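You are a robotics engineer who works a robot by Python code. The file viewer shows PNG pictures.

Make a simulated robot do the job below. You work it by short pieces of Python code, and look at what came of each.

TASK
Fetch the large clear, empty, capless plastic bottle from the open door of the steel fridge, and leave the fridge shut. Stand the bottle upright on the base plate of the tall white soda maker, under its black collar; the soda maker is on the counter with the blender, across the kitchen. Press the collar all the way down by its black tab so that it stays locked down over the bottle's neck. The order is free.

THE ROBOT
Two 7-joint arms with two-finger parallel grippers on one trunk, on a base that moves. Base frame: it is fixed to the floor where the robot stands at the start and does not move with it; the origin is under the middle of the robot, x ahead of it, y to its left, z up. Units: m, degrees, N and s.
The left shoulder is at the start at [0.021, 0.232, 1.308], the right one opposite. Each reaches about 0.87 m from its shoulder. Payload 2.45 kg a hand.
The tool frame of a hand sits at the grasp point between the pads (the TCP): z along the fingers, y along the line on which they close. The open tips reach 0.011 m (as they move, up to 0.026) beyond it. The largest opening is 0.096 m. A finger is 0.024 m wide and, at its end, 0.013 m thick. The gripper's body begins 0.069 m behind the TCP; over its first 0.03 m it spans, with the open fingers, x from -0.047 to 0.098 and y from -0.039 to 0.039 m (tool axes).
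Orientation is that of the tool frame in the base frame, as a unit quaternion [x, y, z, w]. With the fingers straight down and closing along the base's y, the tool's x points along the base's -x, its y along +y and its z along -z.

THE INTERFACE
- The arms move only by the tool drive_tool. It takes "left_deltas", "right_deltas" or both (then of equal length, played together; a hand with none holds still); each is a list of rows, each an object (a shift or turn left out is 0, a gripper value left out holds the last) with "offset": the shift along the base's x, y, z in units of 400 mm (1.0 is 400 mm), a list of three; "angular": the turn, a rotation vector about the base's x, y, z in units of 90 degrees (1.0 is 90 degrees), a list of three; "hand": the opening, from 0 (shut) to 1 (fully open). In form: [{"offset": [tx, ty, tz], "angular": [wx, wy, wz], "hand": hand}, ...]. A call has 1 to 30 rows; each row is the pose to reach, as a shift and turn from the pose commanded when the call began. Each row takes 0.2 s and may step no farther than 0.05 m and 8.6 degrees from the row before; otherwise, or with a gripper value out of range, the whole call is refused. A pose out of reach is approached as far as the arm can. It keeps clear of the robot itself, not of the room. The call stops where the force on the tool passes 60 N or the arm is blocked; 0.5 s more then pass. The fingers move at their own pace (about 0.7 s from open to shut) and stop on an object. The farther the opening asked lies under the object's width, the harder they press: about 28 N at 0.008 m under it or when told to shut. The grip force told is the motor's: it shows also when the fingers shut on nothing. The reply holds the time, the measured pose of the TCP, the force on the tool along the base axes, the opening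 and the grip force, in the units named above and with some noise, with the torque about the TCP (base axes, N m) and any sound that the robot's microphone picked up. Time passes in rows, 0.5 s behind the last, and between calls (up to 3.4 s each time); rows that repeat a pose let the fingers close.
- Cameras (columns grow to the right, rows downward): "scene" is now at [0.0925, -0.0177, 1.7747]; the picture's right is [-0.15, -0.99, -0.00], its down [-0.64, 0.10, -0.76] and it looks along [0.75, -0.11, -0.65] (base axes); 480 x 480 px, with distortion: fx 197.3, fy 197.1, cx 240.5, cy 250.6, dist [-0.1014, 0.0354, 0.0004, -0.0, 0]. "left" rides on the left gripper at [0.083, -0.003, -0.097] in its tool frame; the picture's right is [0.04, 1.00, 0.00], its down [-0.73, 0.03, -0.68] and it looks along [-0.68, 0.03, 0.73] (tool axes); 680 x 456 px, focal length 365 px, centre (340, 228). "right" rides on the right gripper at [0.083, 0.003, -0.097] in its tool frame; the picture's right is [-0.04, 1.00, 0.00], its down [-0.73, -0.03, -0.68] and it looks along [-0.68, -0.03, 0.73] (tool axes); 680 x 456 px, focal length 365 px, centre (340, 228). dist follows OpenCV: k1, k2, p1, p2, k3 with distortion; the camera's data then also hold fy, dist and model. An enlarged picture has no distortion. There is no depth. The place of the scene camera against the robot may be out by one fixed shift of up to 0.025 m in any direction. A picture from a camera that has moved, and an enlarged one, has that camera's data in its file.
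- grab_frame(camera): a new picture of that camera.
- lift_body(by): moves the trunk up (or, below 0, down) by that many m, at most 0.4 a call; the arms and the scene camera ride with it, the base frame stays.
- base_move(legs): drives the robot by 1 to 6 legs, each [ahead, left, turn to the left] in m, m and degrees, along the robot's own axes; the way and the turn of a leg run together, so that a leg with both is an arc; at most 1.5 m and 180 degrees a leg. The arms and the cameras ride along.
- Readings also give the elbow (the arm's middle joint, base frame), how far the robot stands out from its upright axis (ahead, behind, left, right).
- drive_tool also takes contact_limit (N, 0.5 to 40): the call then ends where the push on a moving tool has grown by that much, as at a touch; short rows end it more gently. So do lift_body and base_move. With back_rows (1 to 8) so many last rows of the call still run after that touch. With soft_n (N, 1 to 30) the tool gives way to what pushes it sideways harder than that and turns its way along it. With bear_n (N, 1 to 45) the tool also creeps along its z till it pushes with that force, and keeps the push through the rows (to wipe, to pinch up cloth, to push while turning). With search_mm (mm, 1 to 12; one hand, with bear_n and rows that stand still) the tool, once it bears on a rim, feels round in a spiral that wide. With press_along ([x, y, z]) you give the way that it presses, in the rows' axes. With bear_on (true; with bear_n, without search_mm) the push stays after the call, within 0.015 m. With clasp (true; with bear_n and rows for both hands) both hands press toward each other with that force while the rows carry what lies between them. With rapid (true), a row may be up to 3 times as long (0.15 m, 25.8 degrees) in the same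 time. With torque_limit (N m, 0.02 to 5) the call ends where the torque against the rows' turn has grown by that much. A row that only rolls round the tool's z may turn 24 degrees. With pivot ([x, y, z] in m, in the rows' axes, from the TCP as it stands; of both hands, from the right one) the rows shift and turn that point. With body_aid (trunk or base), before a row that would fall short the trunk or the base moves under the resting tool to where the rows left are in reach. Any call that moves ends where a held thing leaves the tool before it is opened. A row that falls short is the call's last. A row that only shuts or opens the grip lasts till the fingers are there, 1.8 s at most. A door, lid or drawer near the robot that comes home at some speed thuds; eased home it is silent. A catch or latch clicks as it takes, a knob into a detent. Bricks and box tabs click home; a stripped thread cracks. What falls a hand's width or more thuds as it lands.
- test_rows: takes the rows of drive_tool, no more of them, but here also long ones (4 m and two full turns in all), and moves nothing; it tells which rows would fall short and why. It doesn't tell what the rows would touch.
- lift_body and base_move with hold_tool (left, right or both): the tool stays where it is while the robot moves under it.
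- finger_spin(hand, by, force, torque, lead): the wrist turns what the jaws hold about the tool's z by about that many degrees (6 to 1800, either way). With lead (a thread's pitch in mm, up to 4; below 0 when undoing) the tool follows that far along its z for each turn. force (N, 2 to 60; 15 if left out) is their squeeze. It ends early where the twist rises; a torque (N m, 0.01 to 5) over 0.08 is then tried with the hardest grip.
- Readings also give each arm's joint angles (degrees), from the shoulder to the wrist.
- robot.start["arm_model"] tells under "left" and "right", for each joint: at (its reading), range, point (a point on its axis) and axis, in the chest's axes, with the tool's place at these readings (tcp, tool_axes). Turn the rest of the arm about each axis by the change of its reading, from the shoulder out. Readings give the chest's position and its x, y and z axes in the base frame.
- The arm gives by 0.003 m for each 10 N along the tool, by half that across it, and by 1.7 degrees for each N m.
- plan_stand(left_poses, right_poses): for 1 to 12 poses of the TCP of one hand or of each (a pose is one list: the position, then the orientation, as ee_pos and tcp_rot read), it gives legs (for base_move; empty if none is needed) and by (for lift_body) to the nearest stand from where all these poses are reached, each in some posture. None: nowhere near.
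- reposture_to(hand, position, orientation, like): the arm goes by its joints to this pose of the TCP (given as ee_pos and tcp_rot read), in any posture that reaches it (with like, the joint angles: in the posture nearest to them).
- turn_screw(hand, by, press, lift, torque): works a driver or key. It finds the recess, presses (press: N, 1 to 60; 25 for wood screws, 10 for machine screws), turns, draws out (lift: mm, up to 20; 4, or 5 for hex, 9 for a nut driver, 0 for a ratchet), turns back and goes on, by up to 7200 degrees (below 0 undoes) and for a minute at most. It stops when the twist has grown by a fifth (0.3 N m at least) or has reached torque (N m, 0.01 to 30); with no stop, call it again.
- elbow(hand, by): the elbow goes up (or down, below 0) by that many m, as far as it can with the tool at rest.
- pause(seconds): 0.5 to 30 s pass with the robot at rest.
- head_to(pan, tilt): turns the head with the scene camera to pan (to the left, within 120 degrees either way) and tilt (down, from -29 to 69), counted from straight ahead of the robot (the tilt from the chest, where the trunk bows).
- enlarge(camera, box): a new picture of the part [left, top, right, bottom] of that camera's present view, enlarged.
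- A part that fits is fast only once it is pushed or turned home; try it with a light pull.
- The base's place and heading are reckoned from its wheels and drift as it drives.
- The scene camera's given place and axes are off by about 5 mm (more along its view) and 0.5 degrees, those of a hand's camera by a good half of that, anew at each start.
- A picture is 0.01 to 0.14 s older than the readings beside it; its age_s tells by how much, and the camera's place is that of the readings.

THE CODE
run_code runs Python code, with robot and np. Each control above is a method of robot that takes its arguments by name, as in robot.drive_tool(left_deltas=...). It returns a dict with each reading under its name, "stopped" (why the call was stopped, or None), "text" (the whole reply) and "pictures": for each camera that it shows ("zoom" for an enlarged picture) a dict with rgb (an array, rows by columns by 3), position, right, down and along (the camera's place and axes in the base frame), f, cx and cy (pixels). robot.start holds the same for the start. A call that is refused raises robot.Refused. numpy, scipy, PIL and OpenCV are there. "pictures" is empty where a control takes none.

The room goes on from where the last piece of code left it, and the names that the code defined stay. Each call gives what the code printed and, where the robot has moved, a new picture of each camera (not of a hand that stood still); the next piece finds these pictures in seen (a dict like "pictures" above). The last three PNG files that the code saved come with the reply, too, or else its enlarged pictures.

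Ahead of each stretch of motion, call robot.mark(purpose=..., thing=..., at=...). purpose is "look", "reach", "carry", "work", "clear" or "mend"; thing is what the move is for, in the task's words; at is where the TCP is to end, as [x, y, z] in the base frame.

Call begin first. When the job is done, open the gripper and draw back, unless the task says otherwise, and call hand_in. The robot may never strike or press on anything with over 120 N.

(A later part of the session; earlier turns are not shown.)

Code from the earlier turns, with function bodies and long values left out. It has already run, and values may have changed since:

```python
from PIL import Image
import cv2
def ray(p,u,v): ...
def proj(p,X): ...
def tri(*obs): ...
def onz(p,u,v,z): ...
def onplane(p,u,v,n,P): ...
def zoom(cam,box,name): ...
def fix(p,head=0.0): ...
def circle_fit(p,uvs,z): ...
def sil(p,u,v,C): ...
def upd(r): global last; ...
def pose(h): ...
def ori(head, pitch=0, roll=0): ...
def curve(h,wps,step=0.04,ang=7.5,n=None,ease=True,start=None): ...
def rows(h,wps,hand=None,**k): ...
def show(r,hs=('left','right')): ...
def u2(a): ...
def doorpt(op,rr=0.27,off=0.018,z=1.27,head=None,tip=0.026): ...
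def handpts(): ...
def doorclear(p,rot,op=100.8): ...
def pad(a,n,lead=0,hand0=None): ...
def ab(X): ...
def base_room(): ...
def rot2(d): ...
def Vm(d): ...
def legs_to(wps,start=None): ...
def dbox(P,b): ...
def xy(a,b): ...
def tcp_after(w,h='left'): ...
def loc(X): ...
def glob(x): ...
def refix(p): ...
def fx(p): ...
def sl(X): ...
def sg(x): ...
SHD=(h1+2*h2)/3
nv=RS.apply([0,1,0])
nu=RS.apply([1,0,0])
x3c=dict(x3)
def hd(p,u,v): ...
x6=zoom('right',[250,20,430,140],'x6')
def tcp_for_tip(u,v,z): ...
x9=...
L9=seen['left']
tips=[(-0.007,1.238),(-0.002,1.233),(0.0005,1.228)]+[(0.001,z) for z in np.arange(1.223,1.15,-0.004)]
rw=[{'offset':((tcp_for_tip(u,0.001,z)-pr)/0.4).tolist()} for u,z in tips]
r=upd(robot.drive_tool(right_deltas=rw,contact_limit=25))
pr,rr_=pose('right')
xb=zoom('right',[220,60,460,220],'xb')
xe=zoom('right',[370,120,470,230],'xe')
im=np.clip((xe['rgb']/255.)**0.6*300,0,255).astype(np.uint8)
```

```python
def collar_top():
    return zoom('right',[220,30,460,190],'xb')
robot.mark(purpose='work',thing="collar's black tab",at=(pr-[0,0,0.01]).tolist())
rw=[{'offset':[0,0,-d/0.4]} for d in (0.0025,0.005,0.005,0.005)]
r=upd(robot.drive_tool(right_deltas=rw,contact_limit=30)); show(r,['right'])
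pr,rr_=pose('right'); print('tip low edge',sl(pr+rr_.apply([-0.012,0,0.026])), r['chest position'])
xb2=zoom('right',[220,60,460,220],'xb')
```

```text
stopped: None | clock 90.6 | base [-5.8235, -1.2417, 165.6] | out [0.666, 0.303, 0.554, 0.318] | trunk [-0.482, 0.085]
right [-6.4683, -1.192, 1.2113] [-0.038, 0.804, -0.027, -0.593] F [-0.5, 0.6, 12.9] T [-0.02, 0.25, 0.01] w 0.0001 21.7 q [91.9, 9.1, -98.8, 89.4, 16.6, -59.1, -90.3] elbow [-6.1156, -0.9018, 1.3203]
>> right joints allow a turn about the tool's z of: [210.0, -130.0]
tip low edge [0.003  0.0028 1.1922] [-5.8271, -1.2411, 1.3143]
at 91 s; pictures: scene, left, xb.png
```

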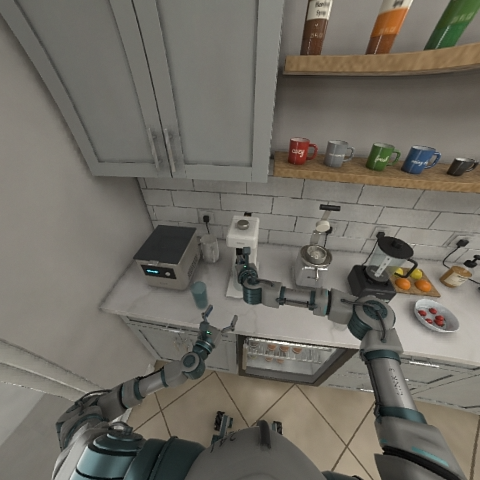

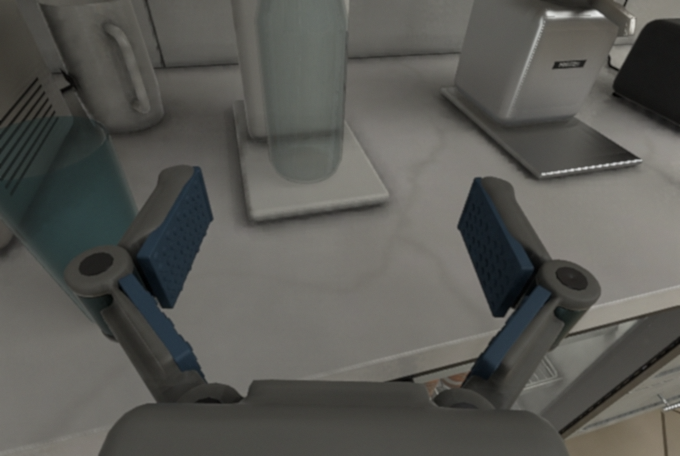

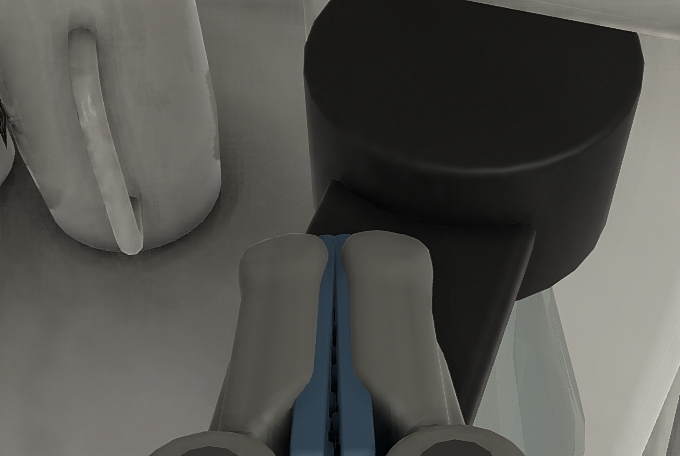

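```python
robot.mark(purpose='clear',thing="collar's black tab",at=(pr+[0,0,0.02]).tolist())
rw=[{'offset':((np.array([0,0,d])-b*nu)/0.4).tolist()} for d,b in ((0.005,0),(0.012,0),(0.021,0.002),(0.028,0.005))]
r=upd(robot.drive_tool(right_deltas=rw)); show(r,['right'])
pr,rr_=pose('right'); print('tip low edge',sl(pr+rr_.apply([-0.012,0,0.026])))
xb3=zoom('right',[220,80,460,240],'xb')
```

```text
stopped: None | clock 91.9 | base [-5.8235, -1.2417, 165.6] | out [0.662, 0.303, 0.555, 0.319] | trunk [-0.482, 0.085]
right [-6.4652, -1.1922, 1.2324] [-0.038, 0.809, -0.026, -0.586] F [-0.9, 0.3, -0.1] T [0.01, -0.03, 0.01] w 0.0001 22.3 q [94.4, 9.6, -97.6, 91.0, 20.9, -60.4, -92.3] elbow [-6.108, -0.8974, 1.3376]
>> right joints allow a turn about the tool's z of: [220.0, -130.0]
tip low edge [-4.0000e-04  2.1000e-03  1.2129e+00]
at 92 s; pictures: scene, right, left, xb.png
```

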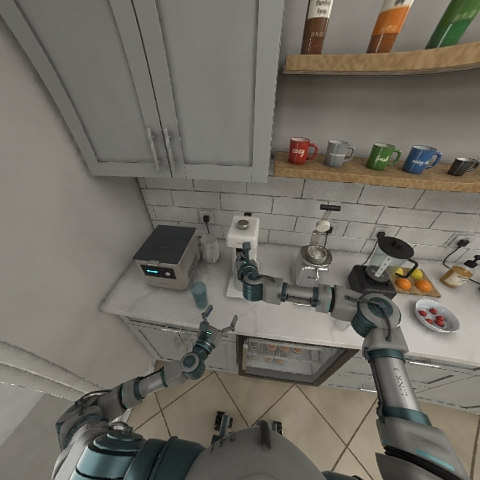

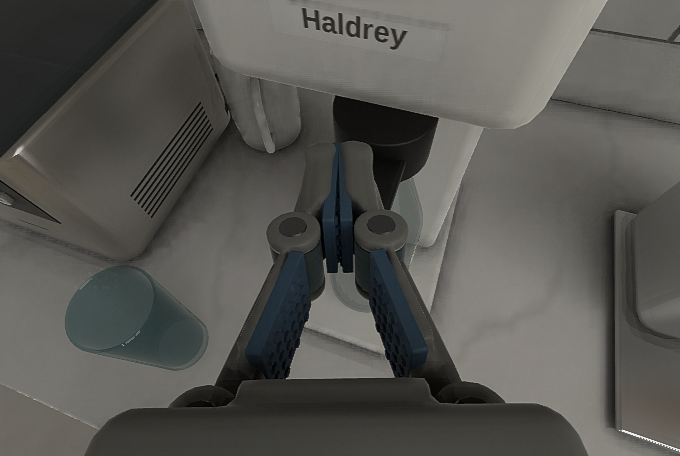

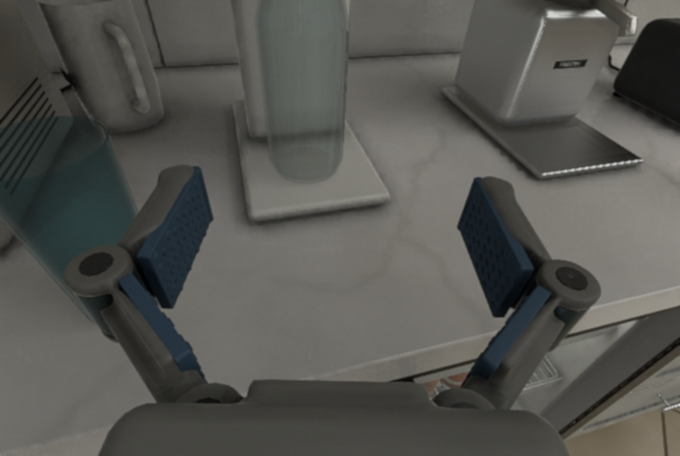

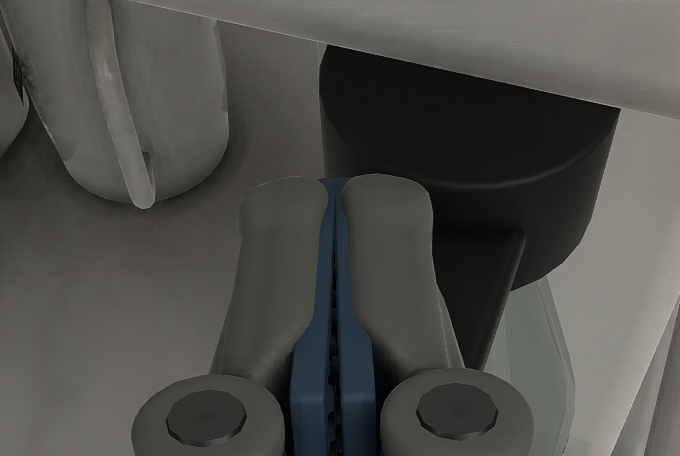

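```python
for z in (1.2,1.205,1.21):
    c,rad=circle_fit(xb3,[(321,90),(335,130),(365,160),(440,183),(490,187),(545,174),(590,148),(614,115)],z); print('top',z,sl(np.r_[c,z]),rad)
end=sg([-0.13,-0.17,1.19])
rw=rows('right',[(pr-0.05*nu-0.02*nv,None),(end,ori(SHD+36,0))],hand=lambda f:float(np.clip((f-0.25)/0.6,0,1)),step=0.03,ang=5)
t=robot.test_rows(right_deltas=rw)['text']; print(t)
if t.startswith('every'):
    robot.mark(purpose='clear',thing="collar's black tab",at=end.tolist())
    r=upd(robot.drive_tool(right_deltas=rw)); show(r,['right'])
    xf=zoom('right',[240,0,420,120],'xf')
    xg=fx(zoom('scene',[205,210,295,300],'xg'))
```

```text
top 1.2 [0.0709 0.0032 1.2   ] 0.0289
top 1.205 [0.0656 0.0021 1.205 ] 0.0279
top 1.21 [6.02e-02 9.00e-04 1.21e+00] 0.0269
every row is in reach
stopped: None | clock 94.9 | base [-5.8235, -1.2418, 165.6] | out [0.564, 0.303, 0.552, 0.538] | trunk [-0.482, 0.085]
right [-6.3142, -1.062, 1.1924] [-0.13, 0.695, -0.127, -0.695] F [0.7, -0.4, -0.6] T [0.02, 0.02, 0.0] w 0.096 0.0 q [80.2, 48.1, -102.2, 125.7, -29.0, -45.8, -73.6] elbow [-5.965, -0.7199, 1.2666]
>> right joints allow a turn about the tool's z of: [360.0, -130.0]
at 95 s; pictures: scene, right, left, xf.png, xg.png
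```

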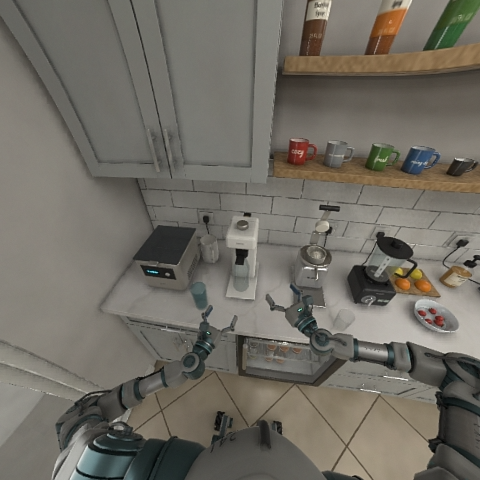

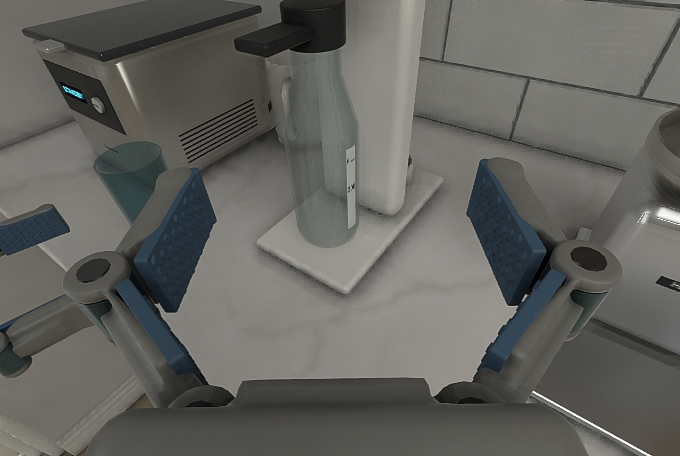

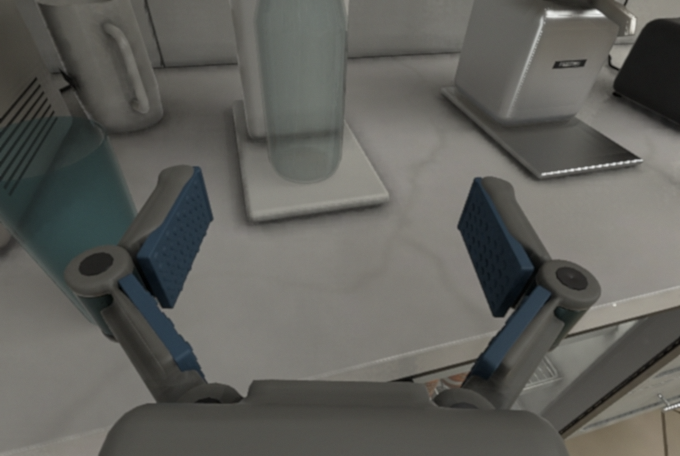

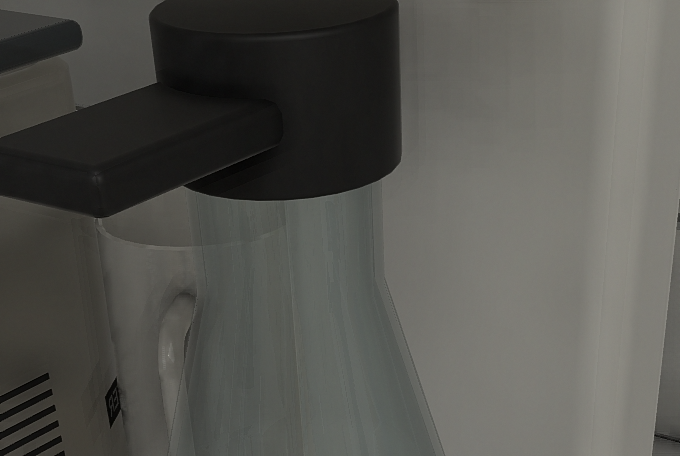

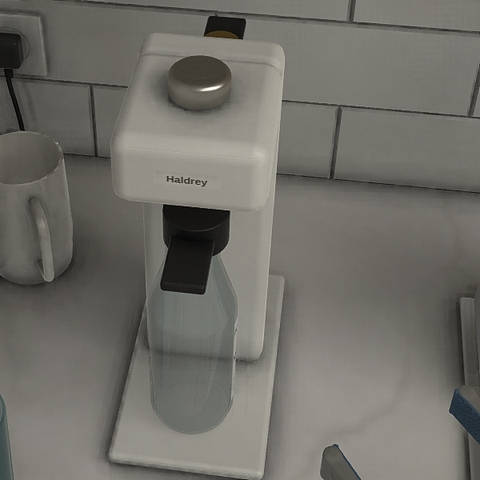

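```python
Cg=sg([0.065,0.002,0])[:2]
def rimz(p,uvs,rad):
    f=lambda z:[np.linalg.norm(onz(p,u,v,z[0])[:2]-Cg)-rad for u,v in uvs]
    zz=np.arange(1.14,1.25,0.0002); e=[np.sum(np.square(f([z]))) for z in zz]; return round(zz[int(np.argmin(e))],4)
print('before press (x6): collar bottom',rimz(x6,[(240,182),(290,184),(345,176)],0.028),'mouth near rim',rimz(x6,[(260,318),(300,319),(340,312)],0.0235),'junction',sil(x6,394,373,Cg))
print('now: collar bottom',rimz(xf,[(230,198),(280,200),(335,194)],0.028),'top',rimz(xf,[(220,33),(270,36),(330,30)],0.0275),'junction',sil(xf,385,278,Cg))
r=upd(robot.pause(seconds=5))
xf2=zoom('right',[240,0,420,120],'xf')
a=cv2.cvtColor(xf['rgb'],cv2.COLOR_RGB2GRAY).astype(float); b=cv2.cvtColor(xf2['rgb'],cv2.COLOR_RGB2GRAY).astype(float)
for im in (a,b): print('rim row',170+int(np.argmax(np.diff(im[170:230,270:290].mean(1)))))
show(r,[])
```

```text
before press (x6): collar bottom 1.2074 mouth near rim 1.1746 junction (np.float64(0.0226), np.float64(1.147))
now: collar bottom 1.1746 top 1.207 junction (np.float64(0.0235), np.float64(1.1465))
rim row 199
rim row 200
stopped: None | clock 99.9 | base [-5.8235, -1.2417, 165.6] | out [0.564, 0.303, 0.553, 0.538] | trunk [-0.482, 0.085]
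at 100 s; pictures: scene, xf.png
```

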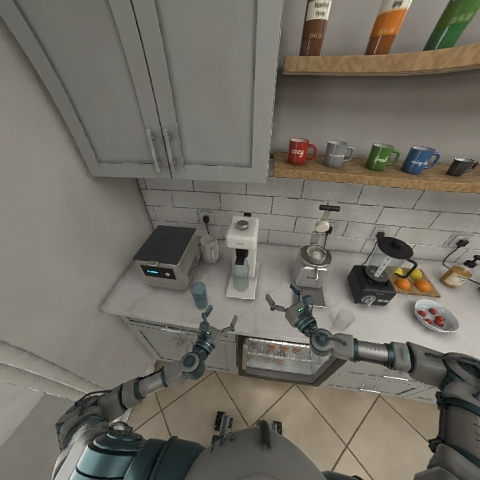

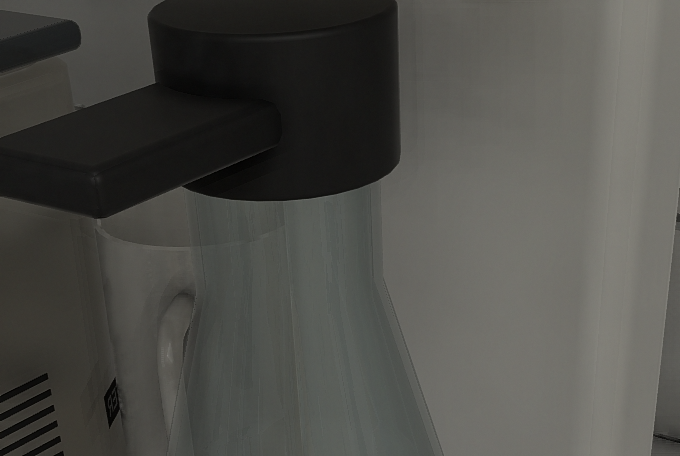

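```python
def enh(p,name,g=0.7,k=1.6):
    im=p['rgb'].astype(float); lo,hi=np.percentile(im,[1,99.5]); im=np.clip((im-lo)/(hi-lo),0,1)**g*255; Image.fromarray(cv2.resize(im.astype(np.uint8),None,fx=k,fy=k,interpolation=cv2.INTER_CUBIC)).save(name+'.png')
D=np.linalg.norm(sl(xf['position'])[:2]-[0.065,0.002])
ca,cb=(hd(xf,149.5,18)+hd(xf,157,80))/2,(hd(xf,399,18)+hd(xf,402,155))/2
na,nb=(hd(xf,189,205)+hd(xf,197,285))/2,(hd(xf,382,190)+hd(xf,384,272))/2
print('right view offset',((na+nb)-(ca+cb))/2*D,'neck r',abs(na-nb)/2*D,'collar r',abs(ca-cb)/2*D)
xh=fx(zoom('scene',[222,245,262,285],'xh')); enh(xh,'xh')
xi=zoom('right',[270,20,370,87],'xi'); enh(xi,'xi')
```

```text
right view offset 0.0008228480743582276 neck r 0.02358759369907687 collar r 0.027911353161848264
at 100 s; pictures: xh.png, xi.png
```

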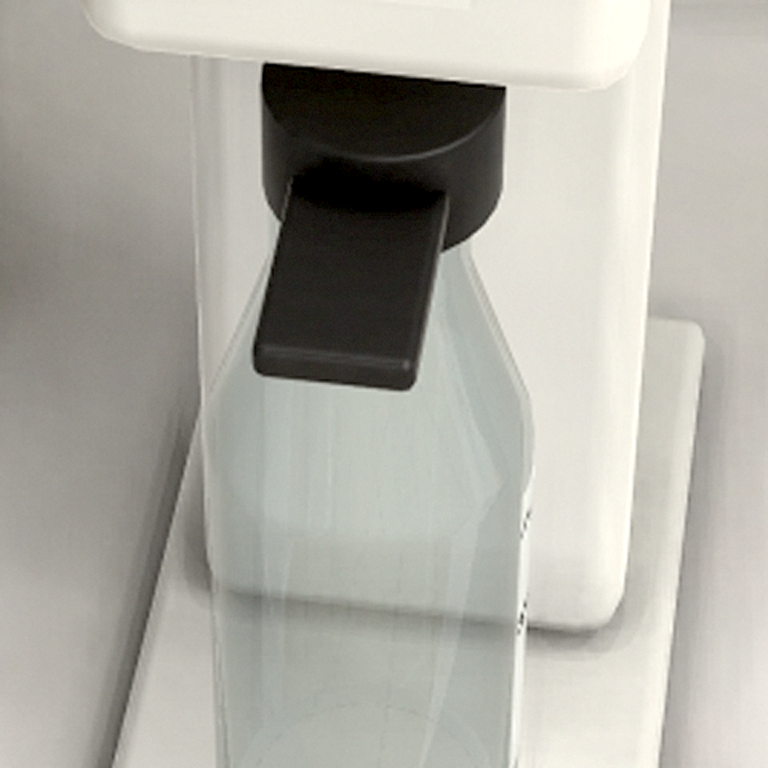

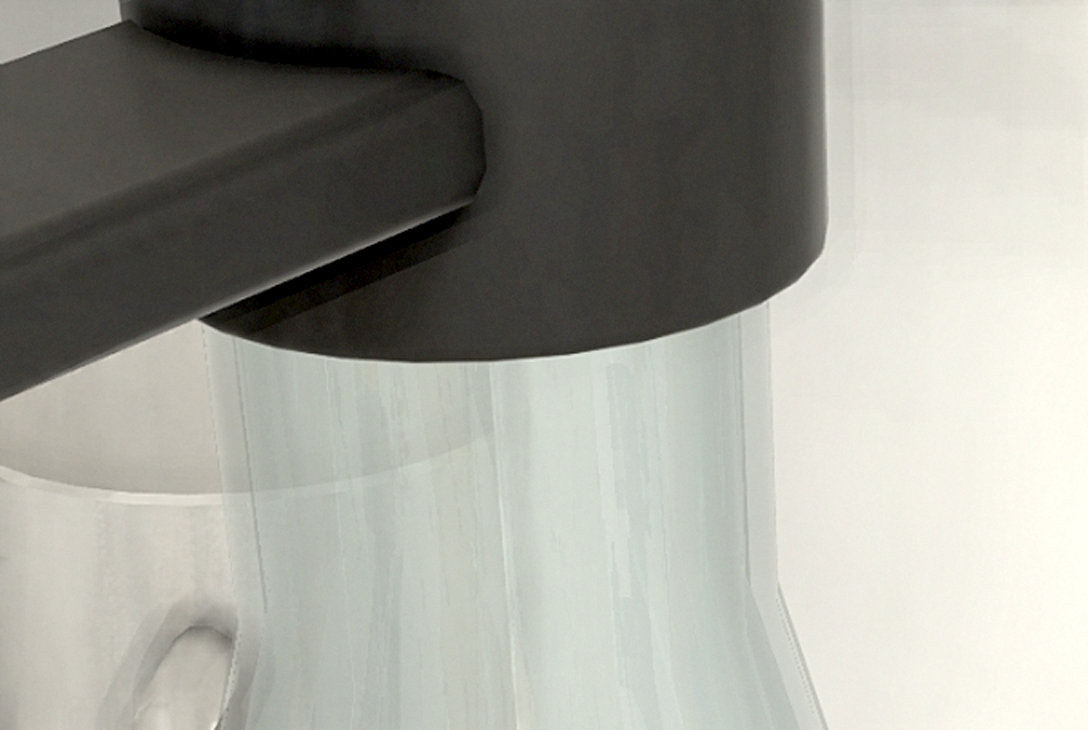

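```python
Ds=np.linalg.norm(sl(xh['position'])[:2]-[0.065,0.002]); k=1.6
c=(hd(xh,263/k,120/k)+hd(xh,504/k,140/k))/2; b=(hd(xh,200/k,430/k)+hd(xh,535/k,440/k))/2
print('front view offset',(b-c)*Ds,'body r',(hd(xh,200/k,430/k)-hd(xh,535/k,440/k))/2*Ds)
```

```text
front view offset 0.003540943109277425 body r 0.042192857269509505
at 100 s; pictures: none, as the robot has not moved
```

```python
print('neck right',(hd(xh,468/k,245/k)-c)*Ds,'neck left',(hd(xh,277/k,235/k)-c)*Ds)
for y,xl,xr in [(600,211,527),(740,218,515)]: print('body',y,((hd(xh,xl/k,y/k)+hd(xh,xr/k,y/k))/2-c)*Ds)
print('column edges: left',[round(np.degrees(hd(xh,x/k,y/k)),2) for x,y in [(190,70),(197,300)]],'right',[round(np.degrees(hd(xh,x/k,y/k)),2) for x,y in [(668,60),(648,330),(630,580)]])
xj=zoom('left',[215,0,415,230],'xj'); enh(xj,'xj',1.0)
xk=zoom('right',[240,90,460,300],'xk'); enh(xk,'xk',1.0)
```

```text
neck right -0.02042166904862648 neck left 0.02541849930094944
body 600 0.003073258687098158
body 740 0.0036209658359177277
column edges: left [np.float64(11.88), np.float64(11.92)] right [np.float64(2.22), np.float64(2.22), np.float64(2.21)]
at 100 s; pictures: xj.png, xk.png
```

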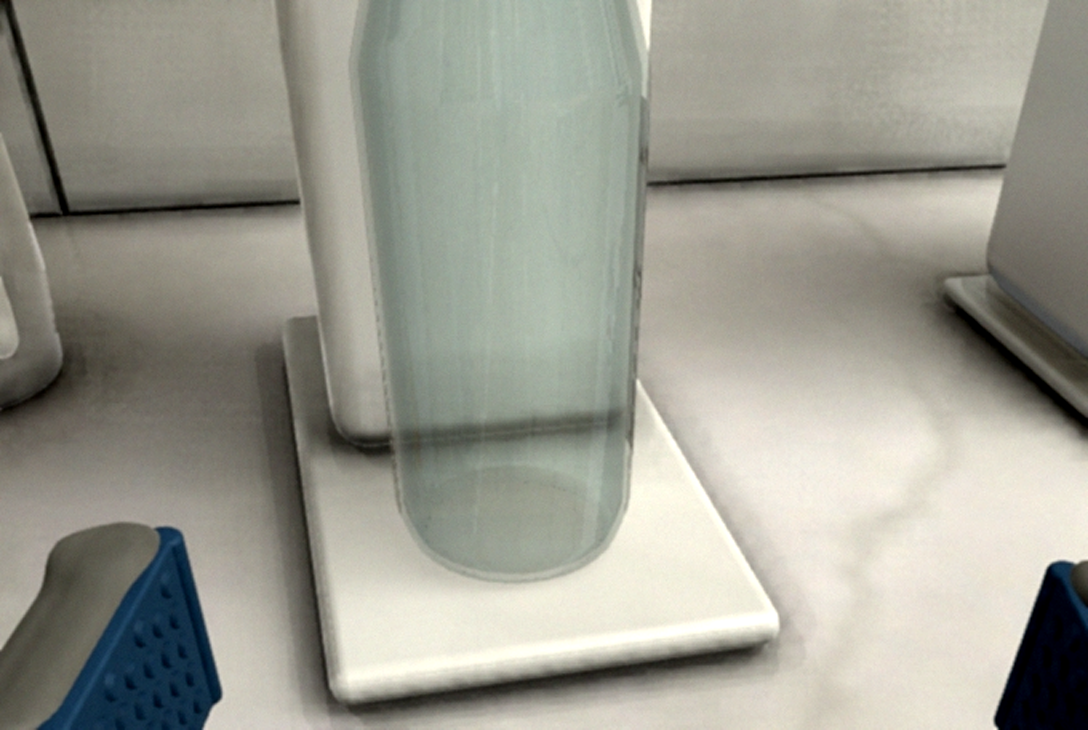

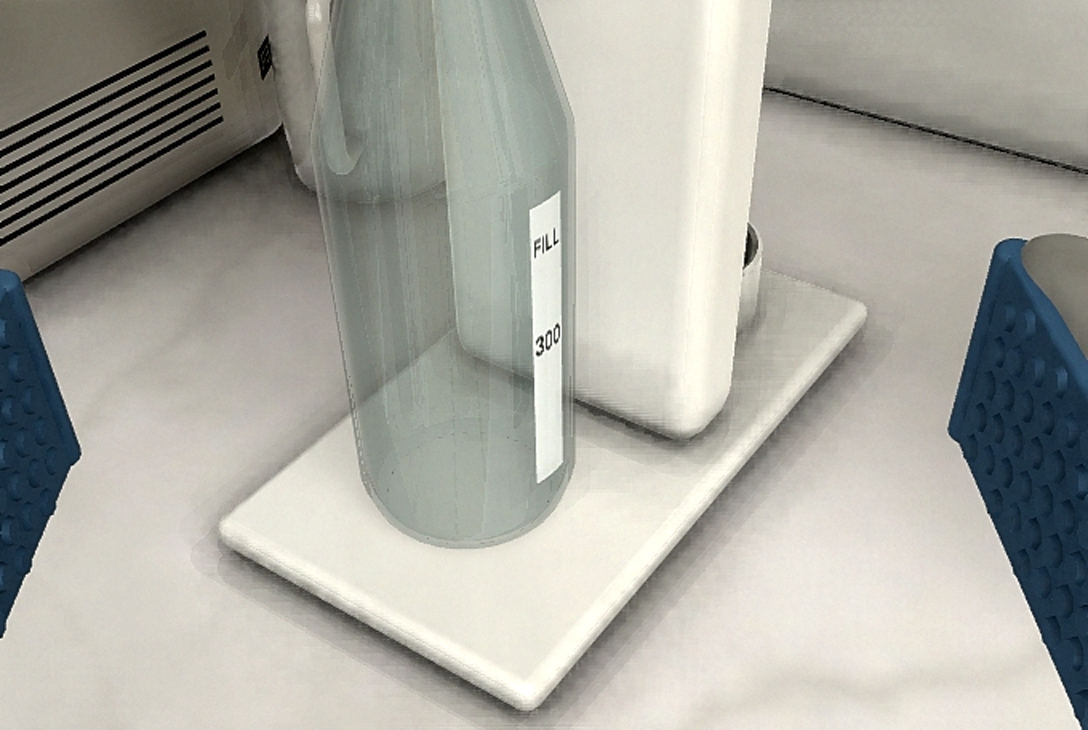

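```python
end=sg([-0.085,-0.13,1.132])
rw=rows('right',[(end,ori(SHD+40,-25))],step=0.03,ang=6)
t=robot.test_rows(right_deltas=rw)['text']; print(t)
if t.startswith('every'):
    robot.mark(purpose='look',thing='black collar',at=end.tolist())
    r=upd(robot.drive_tool(right_deltas=rw)); show(r,['right'])
    p=robot.grab_frame(camera='right')['pictures']['right']; print(sl(p['position'])); q=proj(p,sg([0.065,0.002,1.176])); print(q)
    xl=zoom('right',[int(q[0]-56),int(q[1]-38),int(q[0]+56),int(q[1]+38)],'xl'); enh(xl,'xl',0.6)
```

```text
every row is in reach
stopped: None | clock 101.9 | base [-5.8235, -1.2417, 165.6] | out [0.618, 0.303, 0.554, 0.461] | trunk [-0.482, 0.085]
right [-6.3713, -1.0889, 1.1316] [0.117, -0.525, 0.185, 0.823] F [0.3, 0.7, 0.2] T [0.01, 0.01, 0.0] w 0.096 0.0 q [60.7, 32.7, -96.1, 94.6, -84.8, -51.8, -34.6] elbow [-6.0001, -0.789, 1.1638]
>> right joints allow a turn about the tool's z of: [200.0, -140.0]
[-0.1749 -0.2104  1.1647]
[337.5373432   96.77645316]
at 102 s; pictures: scene, right, left, xl.png
```

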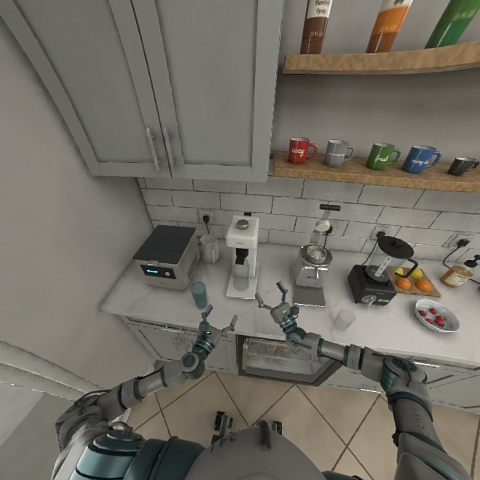

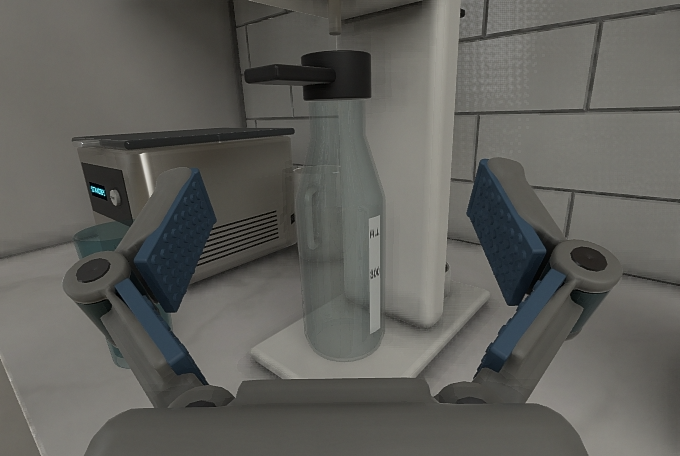

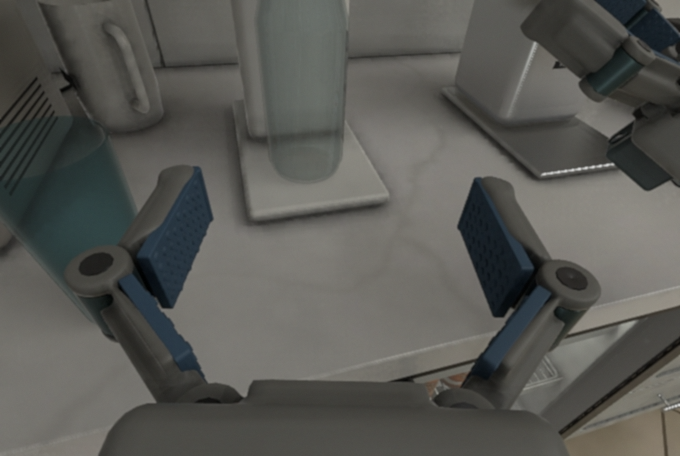

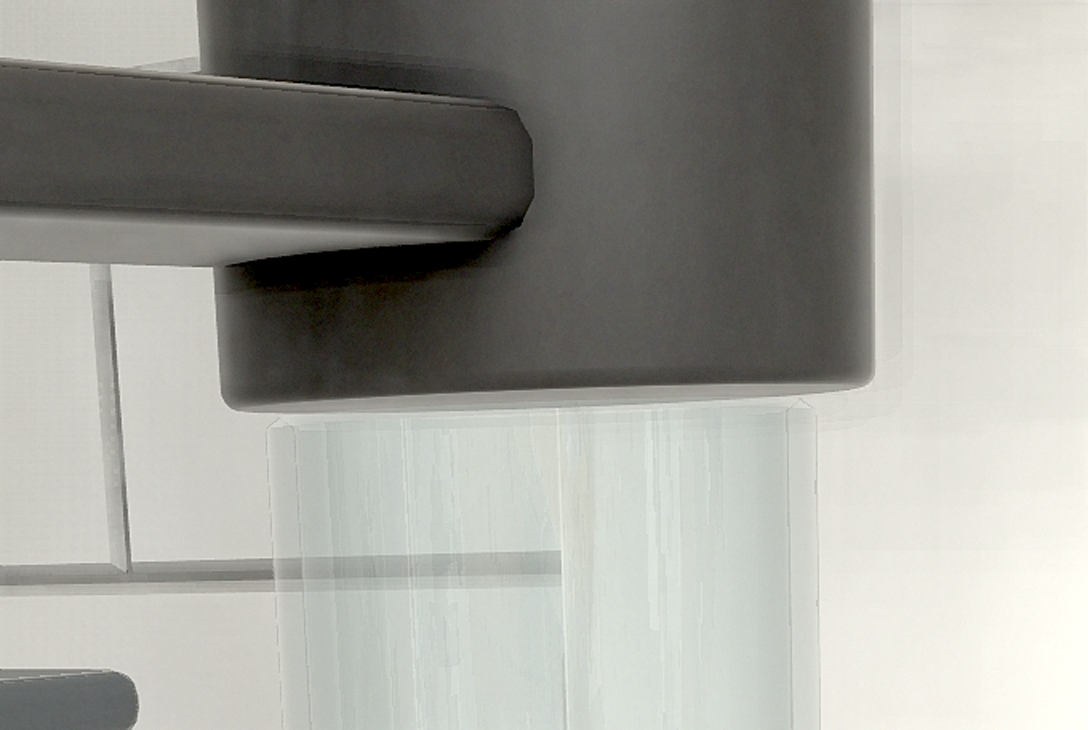

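Request:
hand_in()

```text
Handed in.
```

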